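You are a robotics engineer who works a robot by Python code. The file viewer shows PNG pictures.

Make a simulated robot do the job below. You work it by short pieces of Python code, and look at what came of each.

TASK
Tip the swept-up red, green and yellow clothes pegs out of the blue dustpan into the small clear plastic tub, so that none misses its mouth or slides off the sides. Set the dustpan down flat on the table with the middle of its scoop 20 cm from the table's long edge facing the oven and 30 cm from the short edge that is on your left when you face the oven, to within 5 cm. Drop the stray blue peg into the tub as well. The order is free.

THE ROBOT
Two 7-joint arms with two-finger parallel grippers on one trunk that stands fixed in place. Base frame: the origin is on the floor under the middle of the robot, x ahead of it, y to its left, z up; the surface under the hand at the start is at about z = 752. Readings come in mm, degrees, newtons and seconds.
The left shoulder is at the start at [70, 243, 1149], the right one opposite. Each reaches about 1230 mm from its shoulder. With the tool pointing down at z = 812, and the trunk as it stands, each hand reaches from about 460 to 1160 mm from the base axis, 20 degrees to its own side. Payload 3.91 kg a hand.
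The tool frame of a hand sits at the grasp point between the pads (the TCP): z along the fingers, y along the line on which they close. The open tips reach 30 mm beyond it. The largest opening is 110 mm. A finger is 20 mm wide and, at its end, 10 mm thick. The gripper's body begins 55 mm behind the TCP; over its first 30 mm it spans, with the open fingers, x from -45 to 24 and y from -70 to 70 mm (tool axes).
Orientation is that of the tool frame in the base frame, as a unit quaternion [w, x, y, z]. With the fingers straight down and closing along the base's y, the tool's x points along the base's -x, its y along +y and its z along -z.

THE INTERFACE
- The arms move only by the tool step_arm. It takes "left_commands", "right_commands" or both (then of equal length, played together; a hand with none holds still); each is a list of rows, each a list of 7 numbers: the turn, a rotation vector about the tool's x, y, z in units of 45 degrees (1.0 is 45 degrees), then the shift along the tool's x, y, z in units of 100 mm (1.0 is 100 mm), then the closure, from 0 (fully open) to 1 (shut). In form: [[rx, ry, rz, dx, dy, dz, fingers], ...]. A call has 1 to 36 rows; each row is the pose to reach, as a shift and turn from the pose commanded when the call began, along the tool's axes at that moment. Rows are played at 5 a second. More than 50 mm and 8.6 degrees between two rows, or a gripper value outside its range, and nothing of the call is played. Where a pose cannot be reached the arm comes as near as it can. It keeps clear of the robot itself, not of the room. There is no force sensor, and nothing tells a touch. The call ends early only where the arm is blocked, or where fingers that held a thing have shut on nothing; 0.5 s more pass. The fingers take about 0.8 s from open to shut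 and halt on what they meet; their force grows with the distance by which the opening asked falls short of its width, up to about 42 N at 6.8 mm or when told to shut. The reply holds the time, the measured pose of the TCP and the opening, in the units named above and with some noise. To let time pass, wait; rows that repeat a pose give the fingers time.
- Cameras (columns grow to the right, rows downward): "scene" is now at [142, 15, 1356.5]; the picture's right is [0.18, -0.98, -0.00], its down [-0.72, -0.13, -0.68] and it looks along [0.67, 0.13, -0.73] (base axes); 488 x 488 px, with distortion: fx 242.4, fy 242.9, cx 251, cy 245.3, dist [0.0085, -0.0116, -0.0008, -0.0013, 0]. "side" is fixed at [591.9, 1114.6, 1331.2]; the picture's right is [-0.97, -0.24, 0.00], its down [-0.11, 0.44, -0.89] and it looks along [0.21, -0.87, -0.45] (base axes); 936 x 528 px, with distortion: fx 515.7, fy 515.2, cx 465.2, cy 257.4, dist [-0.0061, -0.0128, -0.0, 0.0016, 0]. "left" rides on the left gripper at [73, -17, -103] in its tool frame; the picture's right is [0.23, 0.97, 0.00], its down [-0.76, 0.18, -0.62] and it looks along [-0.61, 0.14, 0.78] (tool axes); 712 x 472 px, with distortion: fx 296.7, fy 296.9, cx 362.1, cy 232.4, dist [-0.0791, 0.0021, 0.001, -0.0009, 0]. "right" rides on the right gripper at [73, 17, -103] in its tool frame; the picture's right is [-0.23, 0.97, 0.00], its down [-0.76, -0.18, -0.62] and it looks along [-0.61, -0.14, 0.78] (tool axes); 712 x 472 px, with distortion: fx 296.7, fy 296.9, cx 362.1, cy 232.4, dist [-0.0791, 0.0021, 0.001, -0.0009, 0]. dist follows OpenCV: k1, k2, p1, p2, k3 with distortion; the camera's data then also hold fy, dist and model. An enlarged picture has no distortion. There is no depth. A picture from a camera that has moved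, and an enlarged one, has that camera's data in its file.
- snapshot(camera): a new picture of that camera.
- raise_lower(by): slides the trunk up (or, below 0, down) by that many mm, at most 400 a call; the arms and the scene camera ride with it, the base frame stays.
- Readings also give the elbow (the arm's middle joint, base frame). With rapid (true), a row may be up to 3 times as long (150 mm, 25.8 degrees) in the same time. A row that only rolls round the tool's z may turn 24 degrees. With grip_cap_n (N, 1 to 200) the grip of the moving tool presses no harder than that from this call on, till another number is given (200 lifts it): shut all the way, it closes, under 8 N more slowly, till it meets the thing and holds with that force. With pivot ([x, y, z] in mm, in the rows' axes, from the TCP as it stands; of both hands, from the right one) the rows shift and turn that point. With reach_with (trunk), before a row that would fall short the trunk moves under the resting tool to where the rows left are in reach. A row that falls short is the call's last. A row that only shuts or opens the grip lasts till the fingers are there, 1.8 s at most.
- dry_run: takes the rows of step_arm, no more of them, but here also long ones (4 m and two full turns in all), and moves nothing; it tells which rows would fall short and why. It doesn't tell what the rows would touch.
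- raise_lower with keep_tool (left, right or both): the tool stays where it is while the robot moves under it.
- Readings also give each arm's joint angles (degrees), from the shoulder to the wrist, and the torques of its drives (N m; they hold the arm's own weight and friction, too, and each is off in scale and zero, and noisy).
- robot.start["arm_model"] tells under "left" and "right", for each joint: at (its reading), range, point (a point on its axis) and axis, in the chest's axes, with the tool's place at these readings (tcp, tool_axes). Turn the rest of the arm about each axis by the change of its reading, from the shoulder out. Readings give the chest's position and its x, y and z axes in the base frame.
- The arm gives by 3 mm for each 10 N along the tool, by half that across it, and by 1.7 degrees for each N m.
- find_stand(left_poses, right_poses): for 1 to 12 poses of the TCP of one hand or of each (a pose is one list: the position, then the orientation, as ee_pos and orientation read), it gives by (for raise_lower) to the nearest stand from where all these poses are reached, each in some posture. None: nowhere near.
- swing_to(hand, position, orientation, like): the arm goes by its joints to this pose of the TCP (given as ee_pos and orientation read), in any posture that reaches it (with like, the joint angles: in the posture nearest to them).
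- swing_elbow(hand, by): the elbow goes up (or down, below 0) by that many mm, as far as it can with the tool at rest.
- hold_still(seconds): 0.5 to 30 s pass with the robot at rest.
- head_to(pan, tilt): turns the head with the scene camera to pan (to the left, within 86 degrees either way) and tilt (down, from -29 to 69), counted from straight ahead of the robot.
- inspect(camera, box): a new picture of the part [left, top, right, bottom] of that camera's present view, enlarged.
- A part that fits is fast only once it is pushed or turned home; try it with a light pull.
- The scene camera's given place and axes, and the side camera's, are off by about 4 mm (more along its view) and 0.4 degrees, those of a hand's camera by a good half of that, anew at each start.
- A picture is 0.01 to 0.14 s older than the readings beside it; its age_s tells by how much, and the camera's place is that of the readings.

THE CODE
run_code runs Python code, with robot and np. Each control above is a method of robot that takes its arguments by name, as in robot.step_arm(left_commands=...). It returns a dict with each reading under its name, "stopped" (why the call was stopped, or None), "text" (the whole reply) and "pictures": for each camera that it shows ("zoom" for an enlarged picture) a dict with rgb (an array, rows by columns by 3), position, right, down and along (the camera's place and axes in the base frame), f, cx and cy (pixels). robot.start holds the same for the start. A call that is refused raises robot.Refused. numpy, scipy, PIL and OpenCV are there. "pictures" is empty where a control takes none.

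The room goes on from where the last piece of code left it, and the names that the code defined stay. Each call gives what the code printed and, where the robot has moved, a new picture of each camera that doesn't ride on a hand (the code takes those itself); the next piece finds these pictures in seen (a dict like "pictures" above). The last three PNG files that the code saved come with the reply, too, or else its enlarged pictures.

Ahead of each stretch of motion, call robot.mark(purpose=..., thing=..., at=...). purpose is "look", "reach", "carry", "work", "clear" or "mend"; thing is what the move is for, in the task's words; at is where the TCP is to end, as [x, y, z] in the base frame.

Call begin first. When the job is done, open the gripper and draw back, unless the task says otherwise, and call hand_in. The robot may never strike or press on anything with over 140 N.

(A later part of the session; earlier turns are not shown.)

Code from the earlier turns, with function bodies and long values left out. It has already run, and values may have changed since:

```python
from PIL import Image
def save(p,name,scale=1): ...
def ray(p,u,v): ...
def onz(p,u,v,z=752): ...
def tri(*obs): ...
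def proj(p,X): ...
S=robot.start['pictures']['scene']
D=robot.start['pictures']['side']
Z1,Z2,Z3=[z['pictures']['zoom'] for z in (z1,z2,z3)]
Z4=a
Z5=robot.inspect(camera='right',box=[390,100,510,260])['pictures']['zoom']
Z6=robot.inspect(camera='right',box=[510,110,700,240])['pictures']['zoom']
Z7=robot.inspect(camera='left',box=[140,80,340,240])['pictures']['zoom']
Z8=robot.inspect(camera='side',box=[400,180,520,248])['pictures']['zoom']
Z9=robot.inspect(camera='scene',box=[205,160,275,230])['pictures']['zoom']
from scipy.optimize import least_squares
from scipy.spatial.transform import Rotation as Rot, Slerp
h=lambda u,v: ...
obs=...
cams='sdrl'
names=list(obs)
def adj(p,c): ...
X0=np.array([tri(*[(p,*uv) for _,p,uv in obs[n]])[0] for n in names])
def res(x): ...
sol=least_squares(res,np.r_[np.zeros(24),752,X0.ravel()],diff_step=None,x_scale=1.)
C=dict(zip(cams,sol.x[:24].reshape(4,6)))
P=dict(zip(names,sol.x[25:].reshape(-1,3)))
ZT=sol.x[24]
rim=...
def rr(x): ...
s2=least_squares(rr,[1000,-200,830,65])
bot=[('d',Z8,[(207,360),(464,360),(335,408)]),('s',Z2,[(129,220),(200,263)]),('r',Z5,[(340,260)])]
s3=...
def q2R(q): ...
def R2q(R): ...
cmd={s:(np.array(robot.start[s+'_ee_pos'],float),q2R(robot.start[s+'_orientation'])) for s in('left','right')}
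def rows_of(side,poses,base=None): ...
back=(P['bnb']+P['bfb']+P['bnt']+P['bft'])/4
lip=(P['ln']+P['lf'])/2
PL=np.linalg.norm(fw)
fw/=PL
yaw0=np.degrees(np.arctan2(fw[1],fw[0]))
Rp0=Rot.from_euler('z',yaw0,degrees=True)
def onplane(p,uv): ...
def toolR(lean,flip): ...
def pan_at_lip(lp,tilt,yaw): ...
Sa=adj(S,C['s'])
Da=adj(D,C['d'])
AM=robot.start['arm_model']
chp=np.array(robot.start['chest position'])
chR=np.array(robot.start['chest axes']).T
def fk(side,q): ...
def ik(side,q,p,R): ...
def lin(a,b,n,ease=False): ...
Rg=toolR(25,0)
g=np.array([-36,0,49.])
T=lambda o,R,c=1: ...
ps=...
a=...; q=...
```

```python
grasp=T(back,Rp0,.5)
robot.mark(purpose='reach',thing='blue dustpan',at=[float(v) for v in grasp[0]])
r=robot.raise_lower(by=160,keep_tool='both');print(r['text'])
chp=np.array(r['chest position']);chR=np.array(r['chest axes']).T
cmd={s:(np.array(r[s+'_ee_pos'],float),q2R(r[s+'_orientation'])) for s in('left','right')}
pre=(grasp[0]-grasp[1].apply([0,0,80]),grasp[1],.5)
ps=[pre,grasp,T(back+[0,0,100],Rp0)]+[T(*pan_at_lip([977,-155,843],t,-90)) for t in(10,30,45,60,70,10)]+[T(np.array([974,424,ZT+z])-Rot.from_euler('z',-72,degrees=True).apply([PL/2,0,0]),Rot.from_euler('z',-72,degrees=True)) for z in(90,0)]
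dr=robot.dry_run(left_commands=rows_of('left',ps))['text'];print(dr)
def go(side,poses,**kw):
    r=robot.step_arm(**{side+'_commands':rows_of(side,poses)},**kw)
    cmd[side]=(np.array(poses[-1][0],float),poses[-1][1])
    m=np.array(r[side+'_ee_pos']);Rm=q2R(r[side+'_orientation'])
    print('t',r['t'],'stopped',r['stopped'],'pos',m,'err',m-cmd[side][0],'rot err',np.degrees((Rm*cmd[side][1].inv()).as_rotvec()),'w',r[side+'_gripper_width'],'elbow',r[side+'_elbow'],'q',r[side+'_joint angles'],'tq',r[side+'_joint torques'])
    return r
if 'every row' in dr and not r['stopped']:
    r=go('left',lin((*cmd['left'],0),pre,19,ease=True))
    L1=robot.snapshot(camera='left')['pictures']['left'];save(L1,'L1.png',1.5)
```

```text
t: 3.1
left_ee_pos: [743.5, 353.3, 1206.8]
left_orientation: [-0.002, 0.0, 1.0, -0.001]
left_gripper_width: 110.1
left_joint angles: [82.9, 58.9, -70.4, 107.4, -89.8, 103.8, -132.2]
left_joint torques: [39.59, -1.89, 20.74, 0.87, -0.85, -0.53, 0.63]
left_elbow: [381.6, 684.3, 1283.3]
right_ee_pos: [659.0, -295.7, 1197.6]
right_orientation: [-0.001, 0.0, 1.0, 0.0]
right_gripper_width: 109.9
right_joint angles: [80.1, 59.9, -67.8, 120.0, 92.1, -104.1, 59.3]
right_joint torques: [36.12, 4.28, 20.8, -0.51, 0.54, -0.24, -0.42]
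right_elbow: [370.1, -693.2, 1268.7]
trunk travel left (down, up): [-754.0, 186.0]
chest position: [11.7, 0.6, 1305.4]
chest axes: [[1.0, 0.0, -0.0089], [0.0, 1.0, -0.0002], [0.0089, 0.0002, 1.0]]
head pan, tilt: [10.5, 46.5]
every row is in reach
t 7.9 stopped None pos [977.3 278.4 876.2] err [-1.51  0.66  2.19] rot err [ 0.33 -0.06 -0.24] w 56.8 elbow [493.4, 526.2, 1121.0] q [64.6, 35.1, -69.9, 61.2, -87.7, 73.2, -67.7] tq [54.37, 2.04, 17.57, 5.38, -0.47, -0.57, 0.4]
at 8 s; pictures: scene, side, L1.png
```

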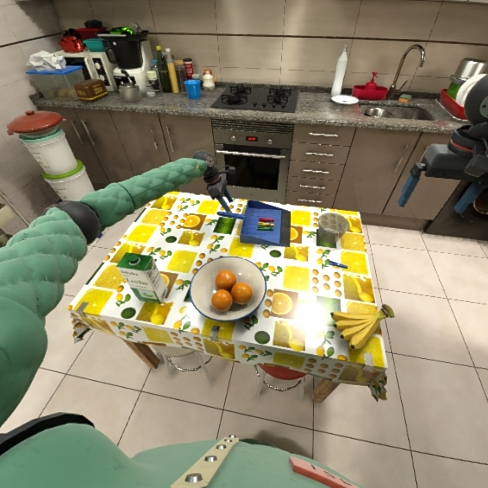

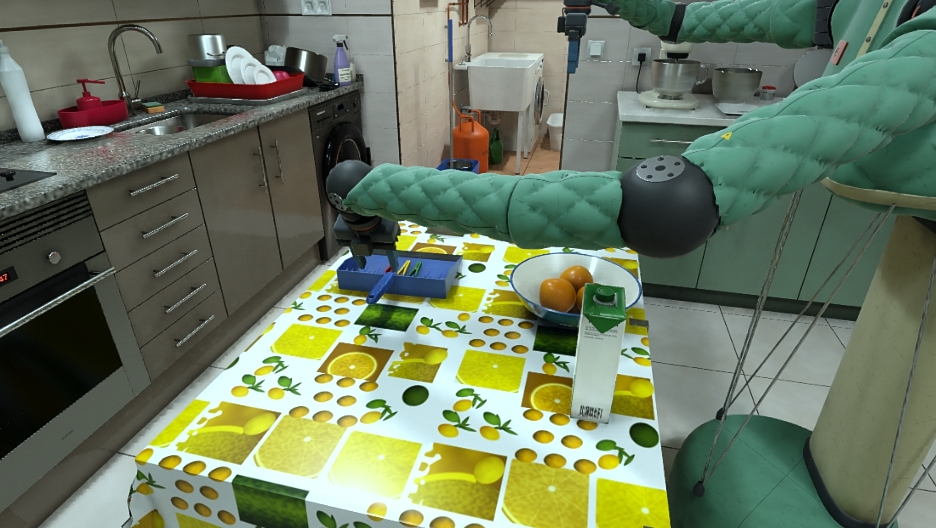

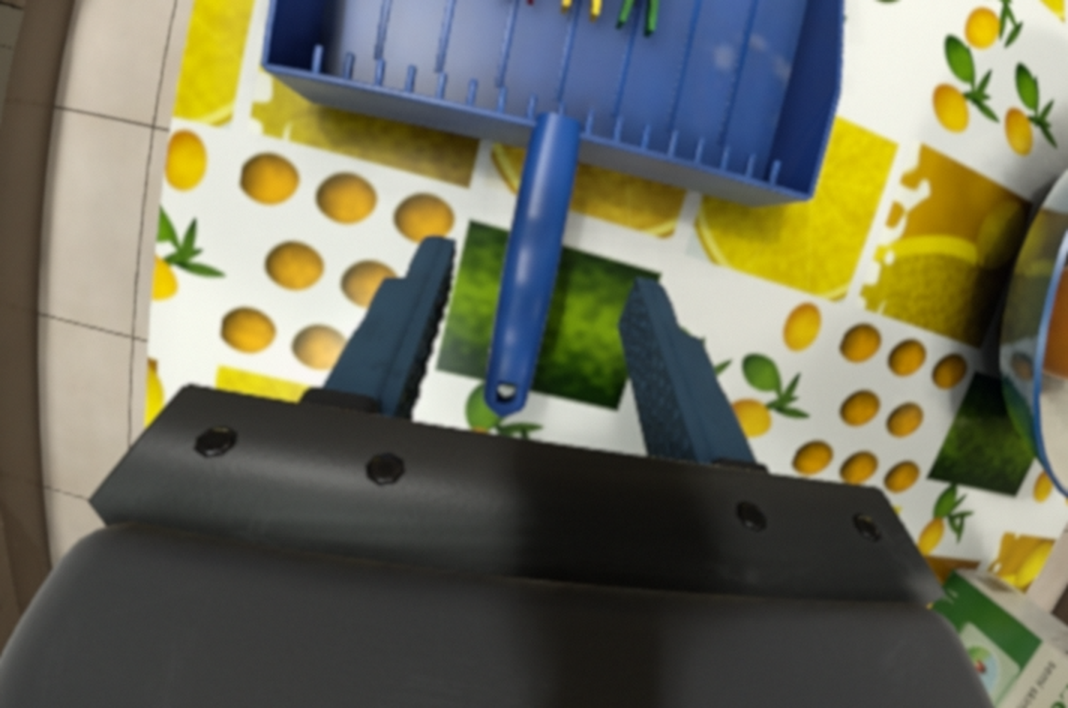

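```python
def adjhand(p,side):
    c=C[side[0]];p0=robot.start['pictures'][side]
    A0=np.stack([p0['right'],p0['down'],p0['along']],1);A=np.stack([p['right'],p['down'],p['along']],1);M=A@A0.T
    return adj(p,np.r_[M@c[:3],M@c[3:]])
k=lambda u,v:(u/1.5-.17,v/1.5-.17)
for p in(L1,adjhand(L1,'left')):
    print('hole',onz(p,*k(506,392),812.7),P['hole'])
    print('bnt',onz(p,*k(811,199),800.5),P['bnt'])
    print('bft',onz(p,*k(261,68),800.5),P['bft'])
    print('h',Rp0.inv().apply(onz(p,*k(542,200),798)-back))
    print('g2',onz(p,*k(660,275),ZT),P['T_g2'])
s=robot.snapshot(camera='left');print(s['text'])
```

```text
hole [976.44 321.64 812.7 ] [976.49 320.35 812.73]
bnt [859.96 200.02 800.5 ] [862.06 200.41 800.35]
bft [1105.71  216.17  800.5 ] [1104.68  215.25  800.99]
h [-29.18   0.24  45.49]
g2 [902.58 253.64 752.51] [904.31 251.74 752.53]
hole [976.94 318.86 812.7 ] [976.49 320.35 812.73]
bnt [860.53 197.75 800.5 ] [862.06 200.41 800.35]
bft [1105.79  213.56  800.5 ] [1104.68  215.25  800.99]
h [-26.66   0.44  45.49]
g2 [903.17 251.02 752.51] [904.31 251.74 752.53]
taken
at 8 s; pictures: none, as the robot has not moved
```

```python
gr=(grasp[0],grasp[1],.6)
r=go('left',lin(pre,gr,7,ease=True)+[(grasp[0],grasp[1],.72),(grasp[0],grasp[1],1)])
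L2=robot.snapshot(camera='left')['pictures']['left'];save(L2,'L2.png',1.5)
A1=robot.inspect(camera='scene',box=[205,170,295,260])['pictures']['zoom'];save(A1,'A1.png',2)
A2=robot.inspect(camera='right',box=[510,110,700,240])['pictures']['zoom'];save(A2,'A2.png')
```

```text
t 10.5 stopped None pos [978.5 245.3 803.6] err [-2.47  1.3   2.09] rot err [ 0.   -0.3   0.22] w 21.7 elbow [500.5, 486.3, 1085.3] q [61.5, 30.5, -70.7, 55.9, -88.8, 68.6, -69.7] tq [53.61, 1.61, 14.72, 5.25, -0.54, -0.71, 0.57]
at 11 s; pictures: scene, side, L2.png, A1.png, A2.png
```

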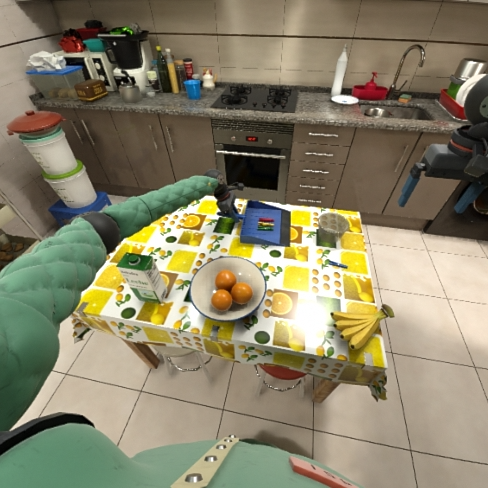

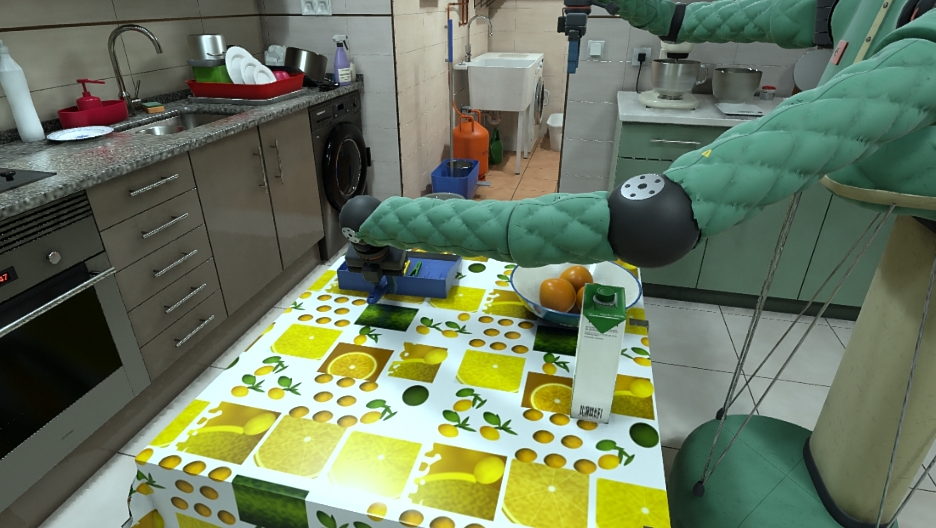

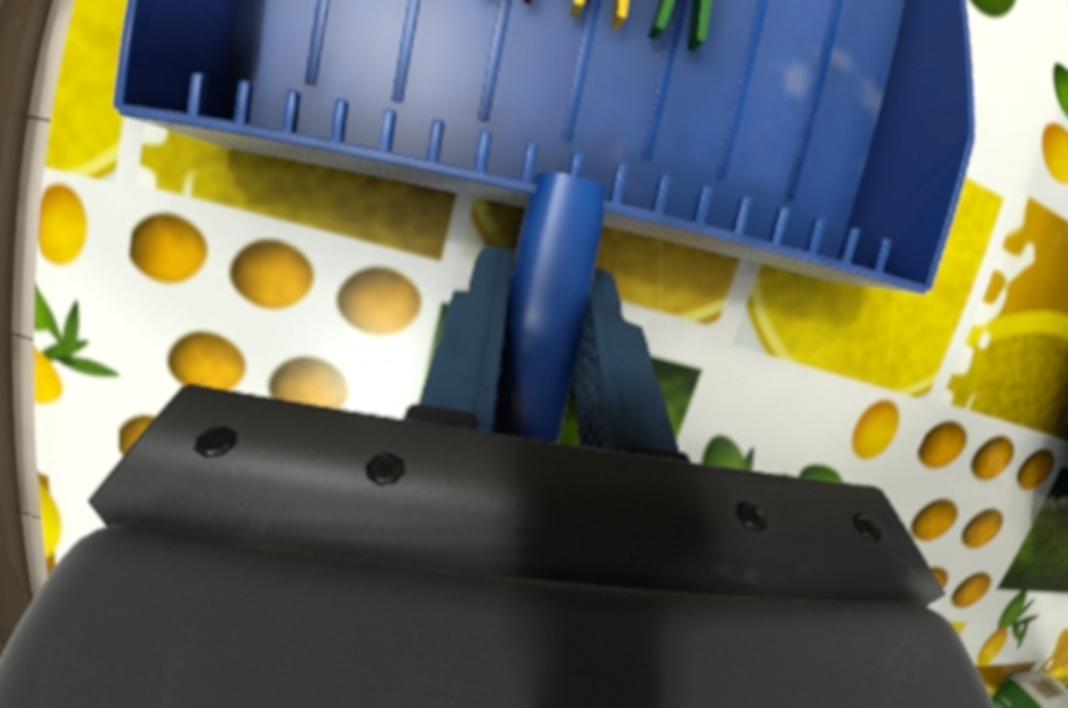

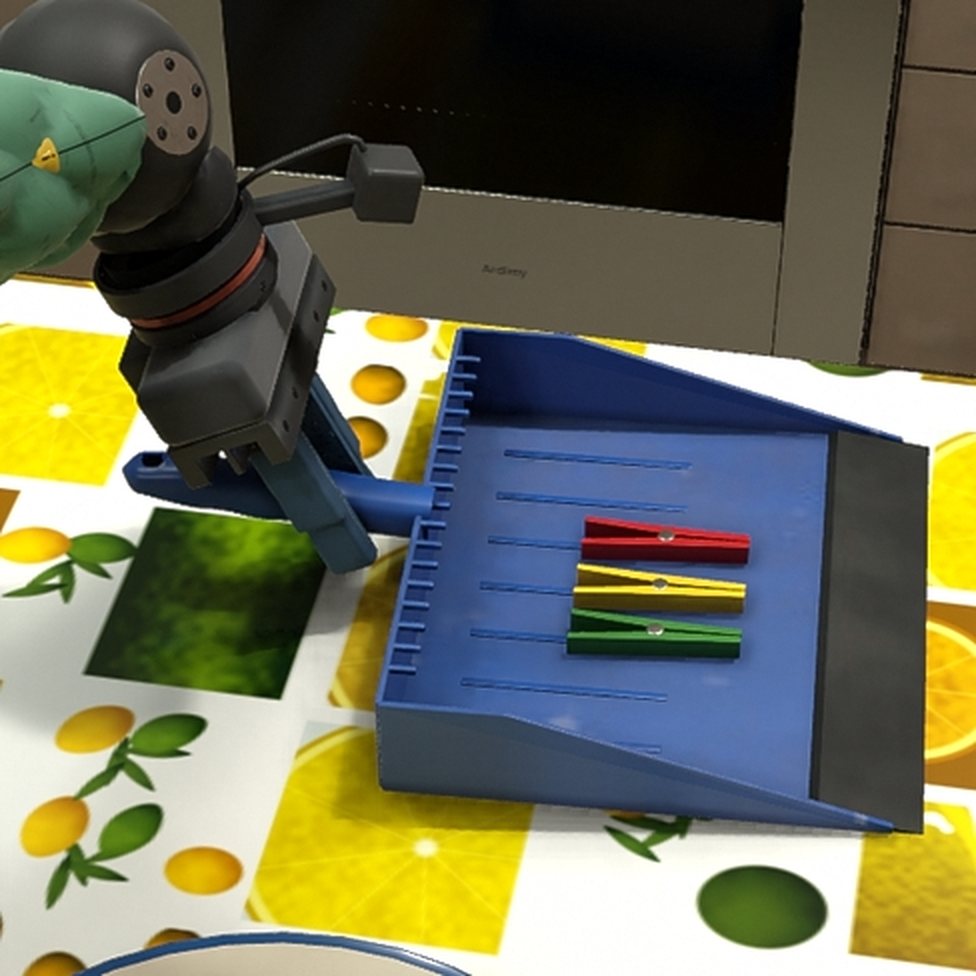

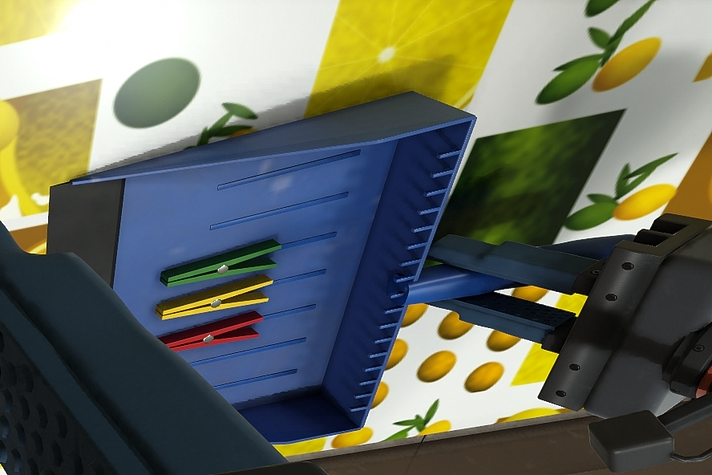

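```python
gm=(np.array(r['left_ee_pos']),q2R(r['left_orientation']))
def bez(a,c,b,n,ease=True):
    sl=Slerp([0,1],Rot.concatenate([a[1],b[1]]));out=[]
    cp=[np.array(a[0],float)]+[np.array(x,float) for x in c]+[np.array(b[0],float)]
    for i in range(1,n+1):
        s=i/n
        if ease:s=s*s*(3-2*s)
        q=cp
        while len(q)>1:q=[q[j]*(1-s)+q[j+1]*s for j in range(len(q)-1)]
        out.append((q[0],sl(s),a[2]+(b[2]-a[2])*s))
    return out
YAW=-88
up=T(*pan_at_lip([987,-70,858],0,YAW))
robot.mark(purpose='carry',thing='blue dustpan with the pegs, to the clear plastic tub',at=[float(v) for v in T(*pan_at_lip([976,-156,843],8,YAW))[0]])
r=go('left',bez((*cmd['left'],1),[cmd['left'][0]+[0,0,85]],up,11))
L3=robot.snapshot(camera='left')['pictures']['left'];save(L3,'L3.png',1.5)
A3=robot.inspect(camera='scene',box=[240,160,360,260])['pictures']['zoom'];save(A3,'A3.png',2)
A4=robot.snapshot(camera='right')['pictures']['right'];save(A4,'A4.png',1.5)
```

```text
t 12.5 stopped stopped in row 9 (left hand): the held thing left the tool; the commanded pose is now the measured one pos [979.  199.7 900.1] err [ 0.78 18.36 -6.9 ] rot err [ 0.25 -0.2   0.45] w 0.0 elbow [513.2, 495.5, 1127.8] q [66.2, 31.7, -70.9, 64.0, -89.3, 73.2, -62.0] tq [55.52, 0.6, 18.33, 4.76, -0.65, -0.93, 0.61]
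at 12 s; pictures: scene, side, L3.png, A3.png, A4.png
```

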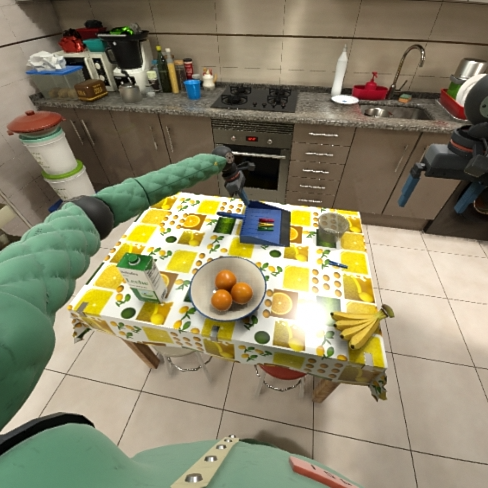

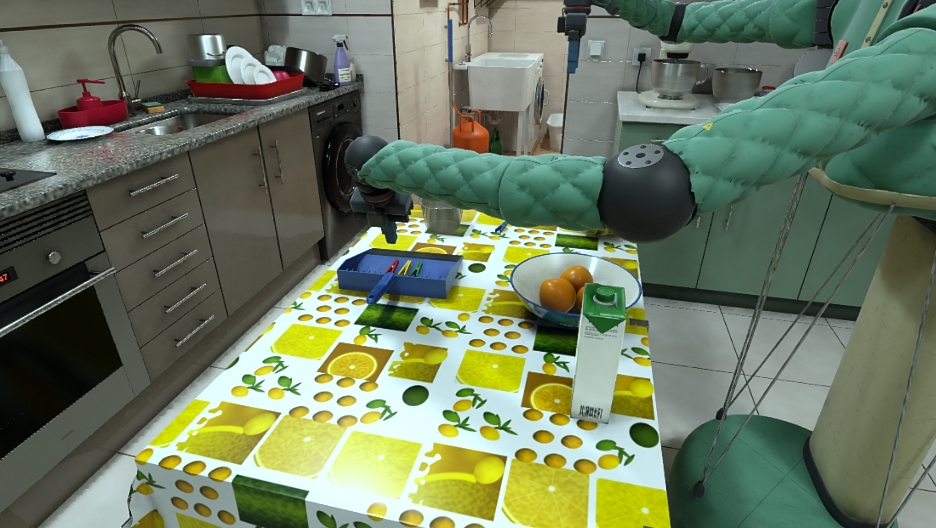

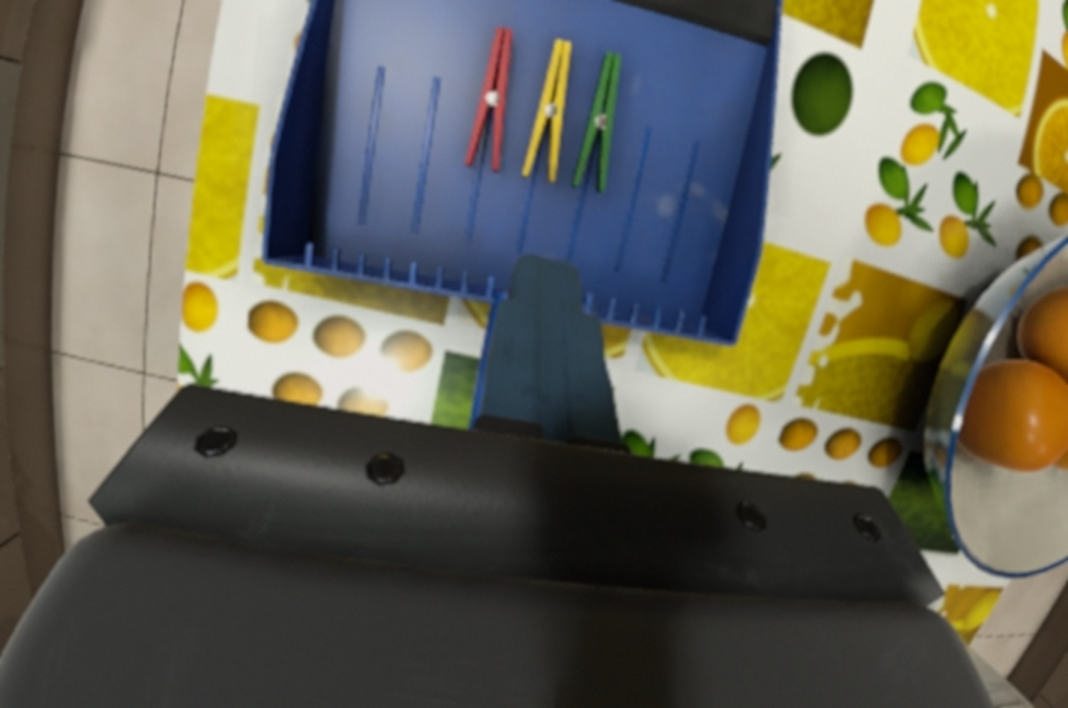

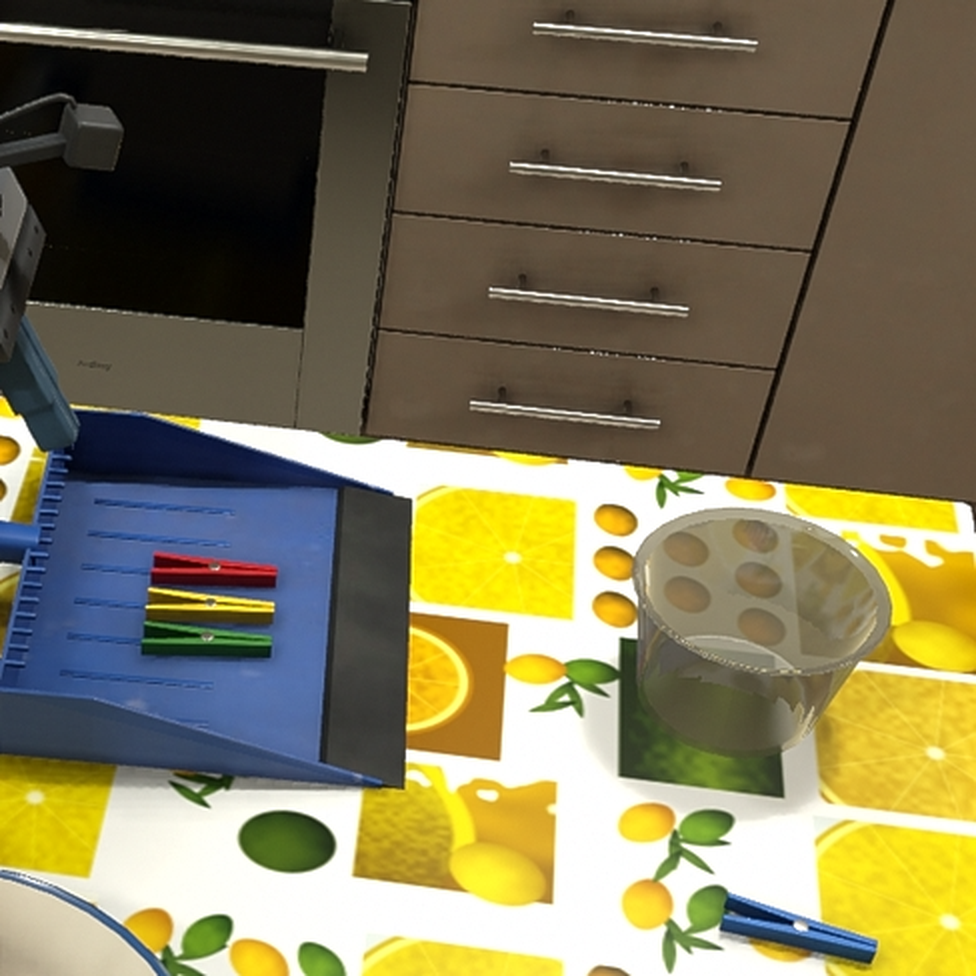

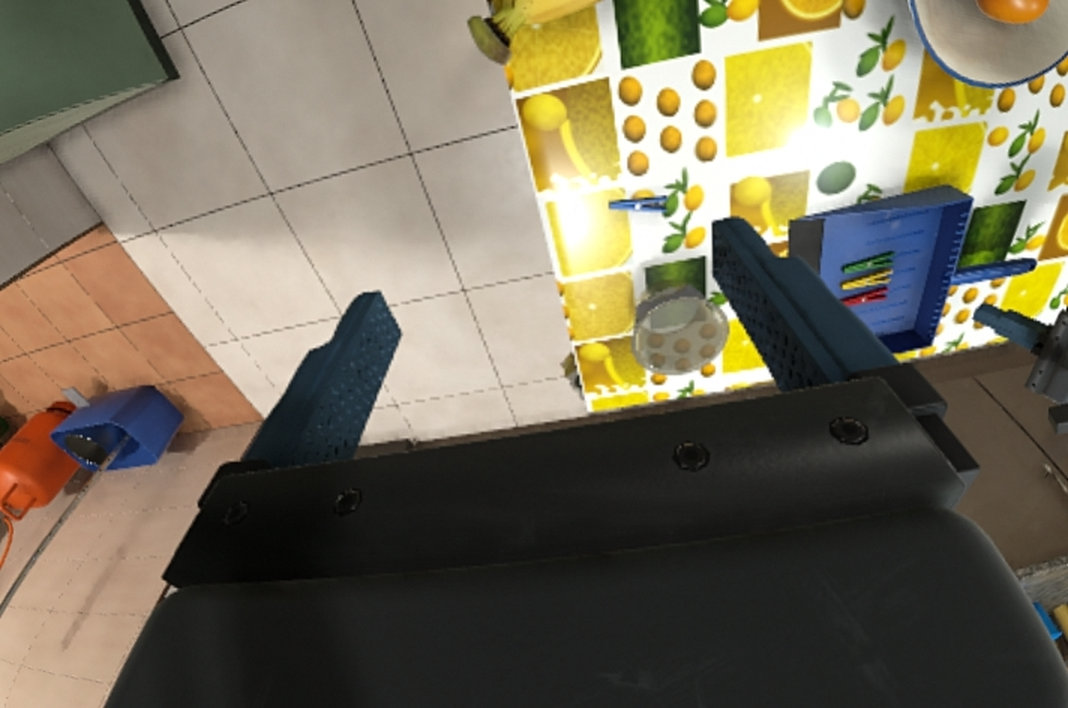

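```python
print(r['text'])
cmd['left']=(np.array(r['left_ee_pos'],float),q2R(r['left_orientation']))
B1=robot.inspect(camera='scene',box=[205,170,295,260])['pictures']['zoom']
B2=robot.inspect(camera='right',box=[510,110,700,240])['pictures']['zoom']
B3=robot.inspect(camera='side',box=[330,240,470,315])['pictures']['zoom']
save(B1,'B1.png',2);save(B3,'B3.png')
Image.fromarray(np.vstack([np.clip(np.abs(B3['rgb'].astype(int)-Z4['rgb'])*3,0,255).astype(np.uint8)[:,:712],B2['rgb']])).save('diff.png')
p=adjhand(L3,'left')
for n,uv in dict(red=(491,98),yel=(551,110),grn=(601,121),bnt=(737,345),bft=(262,263)).items():print(n,onz(p,*k(*uv),P[n][2]),P[n])
```

```text
t: 12.5
left_ee_pos: [979.0, 199.7, 900.1]
left_orientation: [0.147, 0.705, -0.676, 0.156]
left_gripper_width: 0.0
left_joint angles: [66.2, 31.7, -70.9, 64.0, -89.3, 73.2, -62.0]
left_joint torques: [55.52, 0.6, 18.33, 4.76, -0.65, -0.93, 0.61]
left_elbow: [513.2, 495.5, 1127.8]
right_ee_pos: [658.9, -298.2, 1197.5]
right_orientation: [-0.001, 0.0, 1.0, 0.001]
right_gripper_width: 109.9
right_joint angles: [80.1, 60.0, -67.7, 120.2, 92.2, -104.1, 59.5]
right_joint torques: [36.71, 3.18, 20.18, -0.92, 0.49, -0.26, -0.25]
right_elbow: [366.4, -693.5, 1272.0]
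left joints allow a turn about the tool's z of: [100.0, -230.0]
trunk travel left (down, up): [-754.0, 186.0]
chest position: [13.3, -1.8, 1307.7]
chest axes: [[0.9999, 0.0002, -0.0103], [-0.0002, 1.0, 0.0014], [0.0103, -0.0014, 0.9999]]
head pan, tilt: [10.5, 46.5]
stopped in row 9 (left hand): the held thing left the tool; the commanded pose is now the measured one
red [1017.4   106.56  766.65] [1019.63  107.72  766.65]
yel [985.13 103.96 766.74] [988.25 105.82 766.74]
grn [957.34 101.83 766.44] [959.71 103.88 766.44]
bnt [858.66 199.48 800.35] [862.06 200.41 800.35]
bft [1104.51  214.46  800.99] [1104.68  215.25  800.99]
at 12 s; pictures: B1.png, B3.png, diff.png
```

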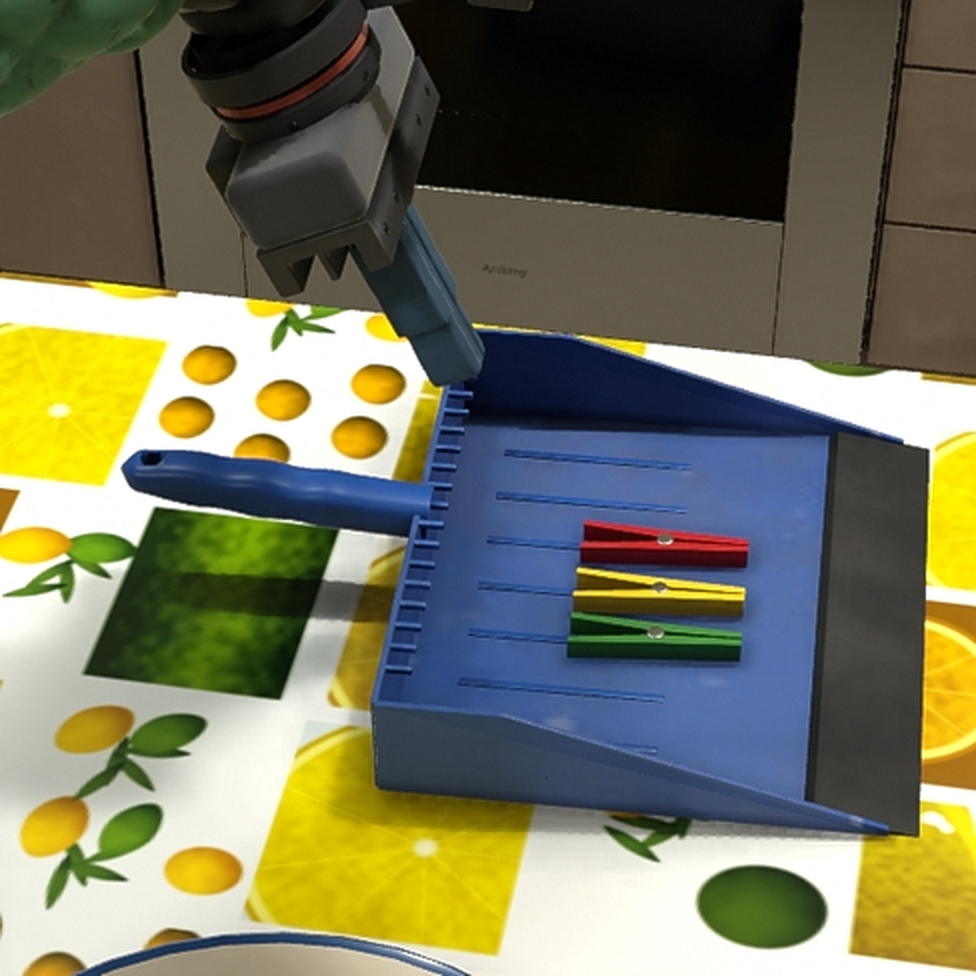

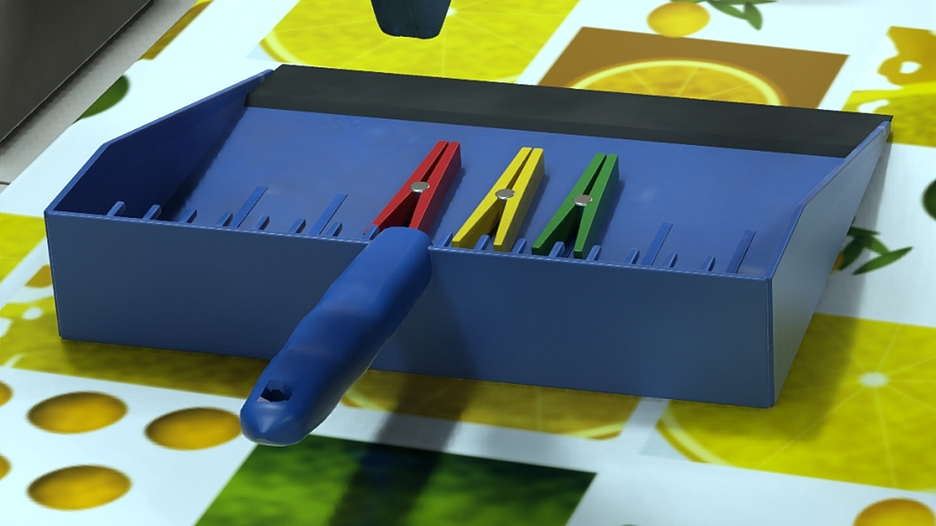

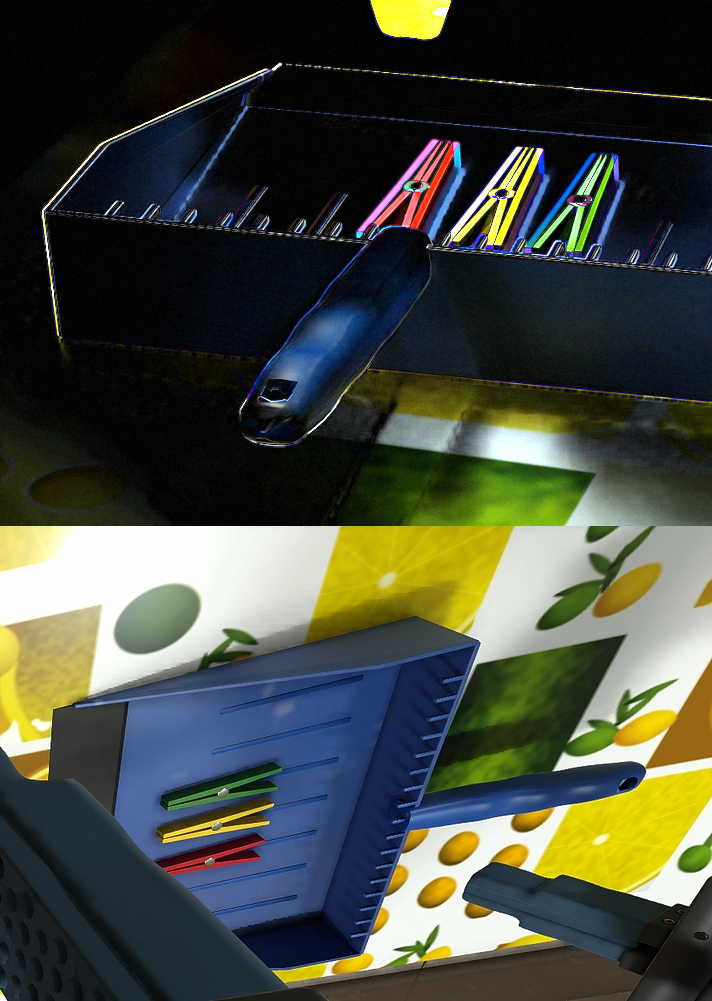

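```python
back=np.array([982.6,208.1,ZT]);yaw0=-86.6;Rp0=Rot.from_euler('z',yaw0,degrees=True)
Rg=toolR(27,0);g=np.array([-33,0,43.])
grasp=T(back+[1.5,0,0],Rp0,.58)
robot.mark(purpose='mend',thing='blue dustpan',at=[float(v) for v in grasp[0]])
ps=bez((*cmd['left'],1),[grasp[0]-grasp[1].apply([0,0,75])],grasp,12)
ps=[(p,R,max(.58,1-.14*(i+1))) for i,(p,R,_) in enumerate(ps)]
r=go('left',ps+[(grasp[0],grasp[1],.58),(grasp[0],grasp[1],1.),(grasp[0],grasp[1],1.)],grip_cap_n=200)
print(r['text'])
L4=robot.snapshot(camera='left')['pictures']['left'];save(L4,'L4.png',1.5)
A5=robot.inspect(camera='scene',box=[205,170,295,260])['pictures']['zoom'];save(A5,'A5.png',2)
A6=robot.inspect(camera='side',box=[330,240,470,315])['pictures']['zoom'];save(A6,'A6.png')
```

```text
t 15.9 stopped None pos [980.4 239.7 794.7] err [-1.74 -1.34 -0.81] rot err [ 0.01  0.07 -0.33] w 21.8 elbow [503.1, 482.5, 1082.4] q [60.9, 29.8, -69.8, 54.3, -87.2, 68.6, -72.1] tq [56.76, 1.11, 16.16, 4.4, -0.24, -0.67, 0.71]
t: 15.9
left_ee_pos: [980.4, 239.7, 794.7]
left_orientation: [0.161, 0.706, -0.669, 0.169]
left_gripper_width: 21.8
left_joint angles: [60.9, 29.8, -69.8, 54.3, -87.2, 68.6, -72.1]
left_joint torques: [56.76, 1.11, 16.16, 4.4, -0.24, -0.67, 0.71]
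left_elbow: [503.1, 482.5, 1082.4]
right_ee_pos: [658.8, -297.9, 1197.7]
right_orientation: [-0.001, 0.0, 1.0, 0.001]
right_gripper_width: 109.9
right_joint angles: [80.1, 60.0, -67.7, 120.2, 92.2, -104.1, 59.5]
right_joint torques: [36.21, 3.91, 19.89, -0.71, 0.57, 0.02, -0.38]
right_elbow: [366.4, -693.5, 1272.0]
left joints allow a turn about the tool's z of: [90.0, -240.0]
trunk travel left (down, up): [-754.0, 186.0]
chest position: [13.4, -1.1, 1308.4]
chest axes: [[0.9999, 0.0, -0.0103], [0.0, 1.0, 0.001], [0.0103, -0.001, 0.9999]]
head pan, tilt: [10.5, 46.5]
at 16 s; pictures: scene, side, L4.png, A5.png, A6.png
```

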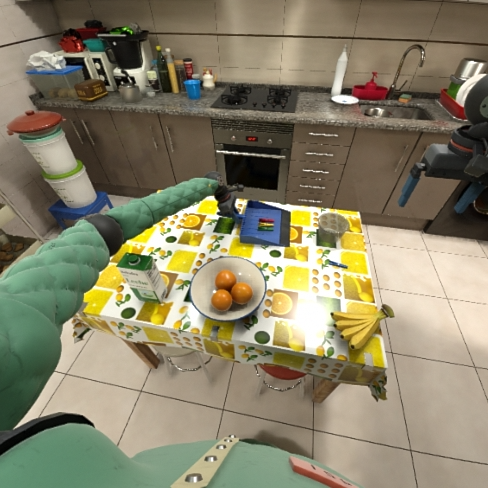

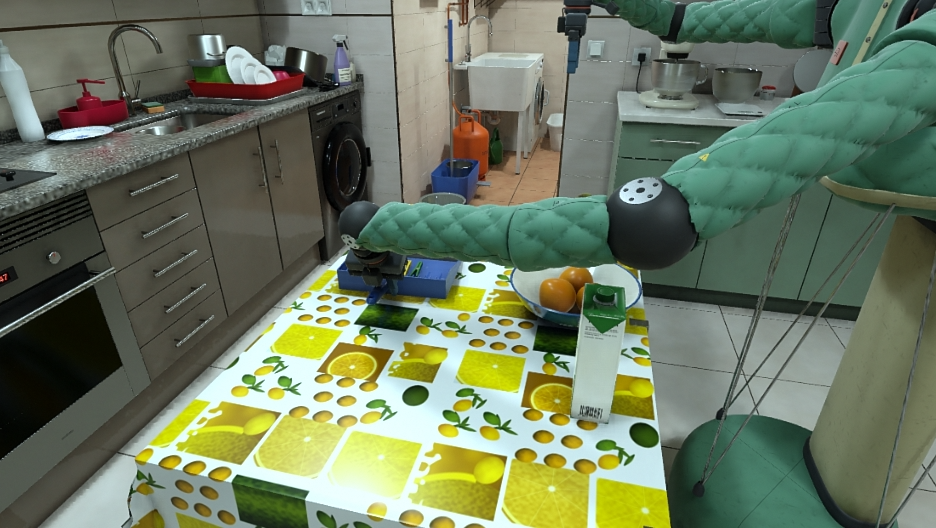

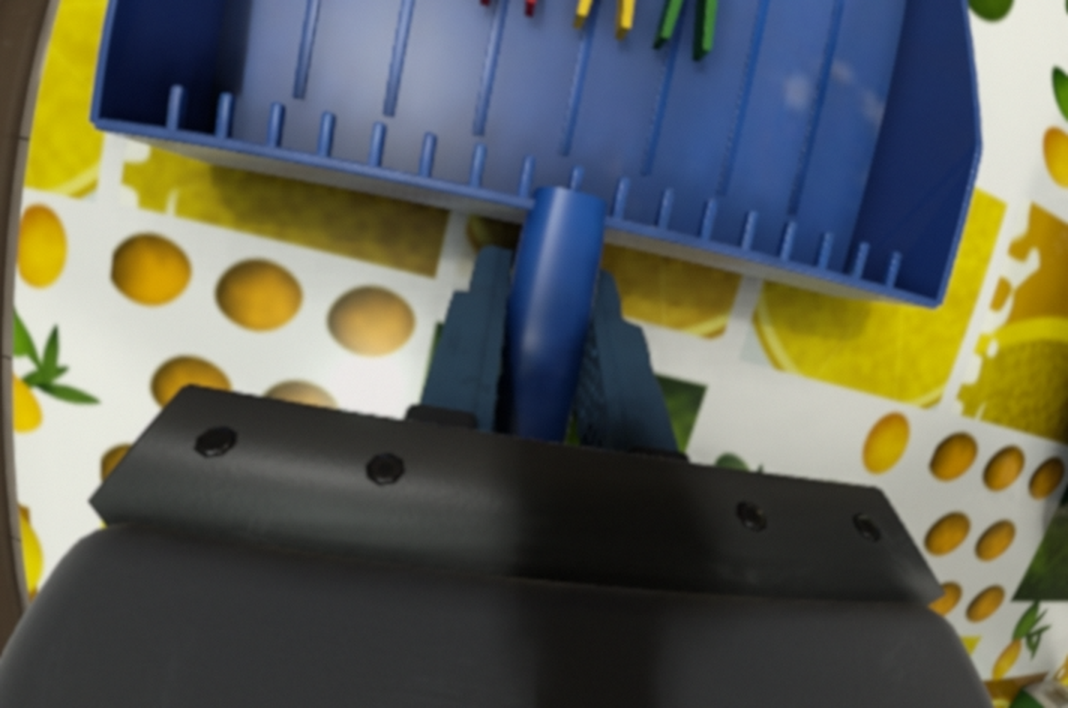

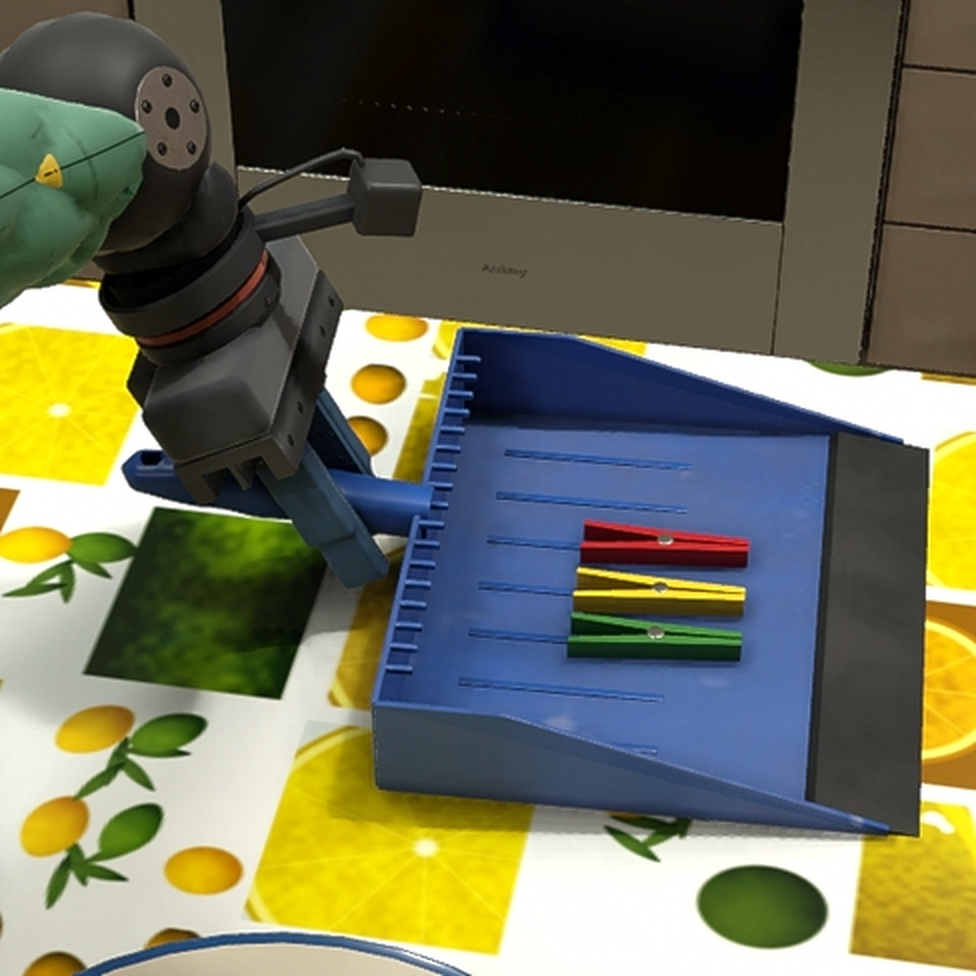

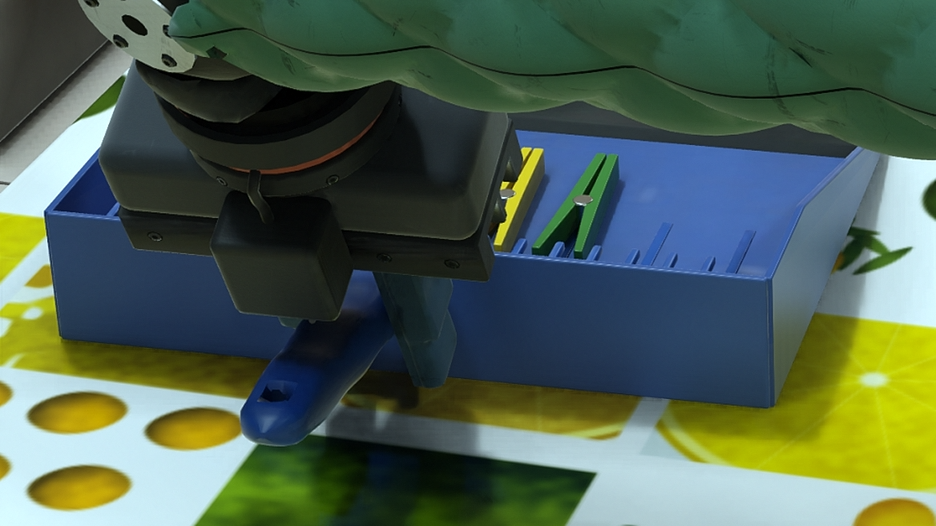

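```python
gm=(np.array(r['left_ee_pos']),q2R(r['left_orientation']))
robot.mark(purpose='carry',thing='blue dustpan with the pegs, to the clear plastic tub',at=[float(v) for v in T(*pan_at_lip([976,-156,843],8,YAW))[0]])
r=go('left',lin((*cmd['left'],1),(cmd['left'][0]+[0,0,22],cmd['left'][1],1),6,ease=True))
L5=robot.snapshot(camera='left')['pictures']['left'];save(L5,'L5.png',1.5)
A7=robot.inspect(camera='scene',box=[205,170,295,260])['pictures']['zoom'];save(A7,'A7.png',2)
A8=robot.inspect(camera='side',box=[330,240,470,315])['pictures']['zoom'];save(A8,'A8.png')
```

```text
t 17.4 stopped None pos [980.3 242.5 817.8] err [-1.84  1.46  0.29] rot err [ 0.17 -0.08 -0.29] w 21.8 elbow [504.8, 488.4, 1094.2] q [61.9, 30.8, -69.9, 56.4, -87.3, 69.6, -70.4] tq [56.96, 1.94, 17.48, 6.28, 0.02, -0.88, 0.63]
at 17 s; pictures: scene, side, L5.png, A7.png, A8.png
```

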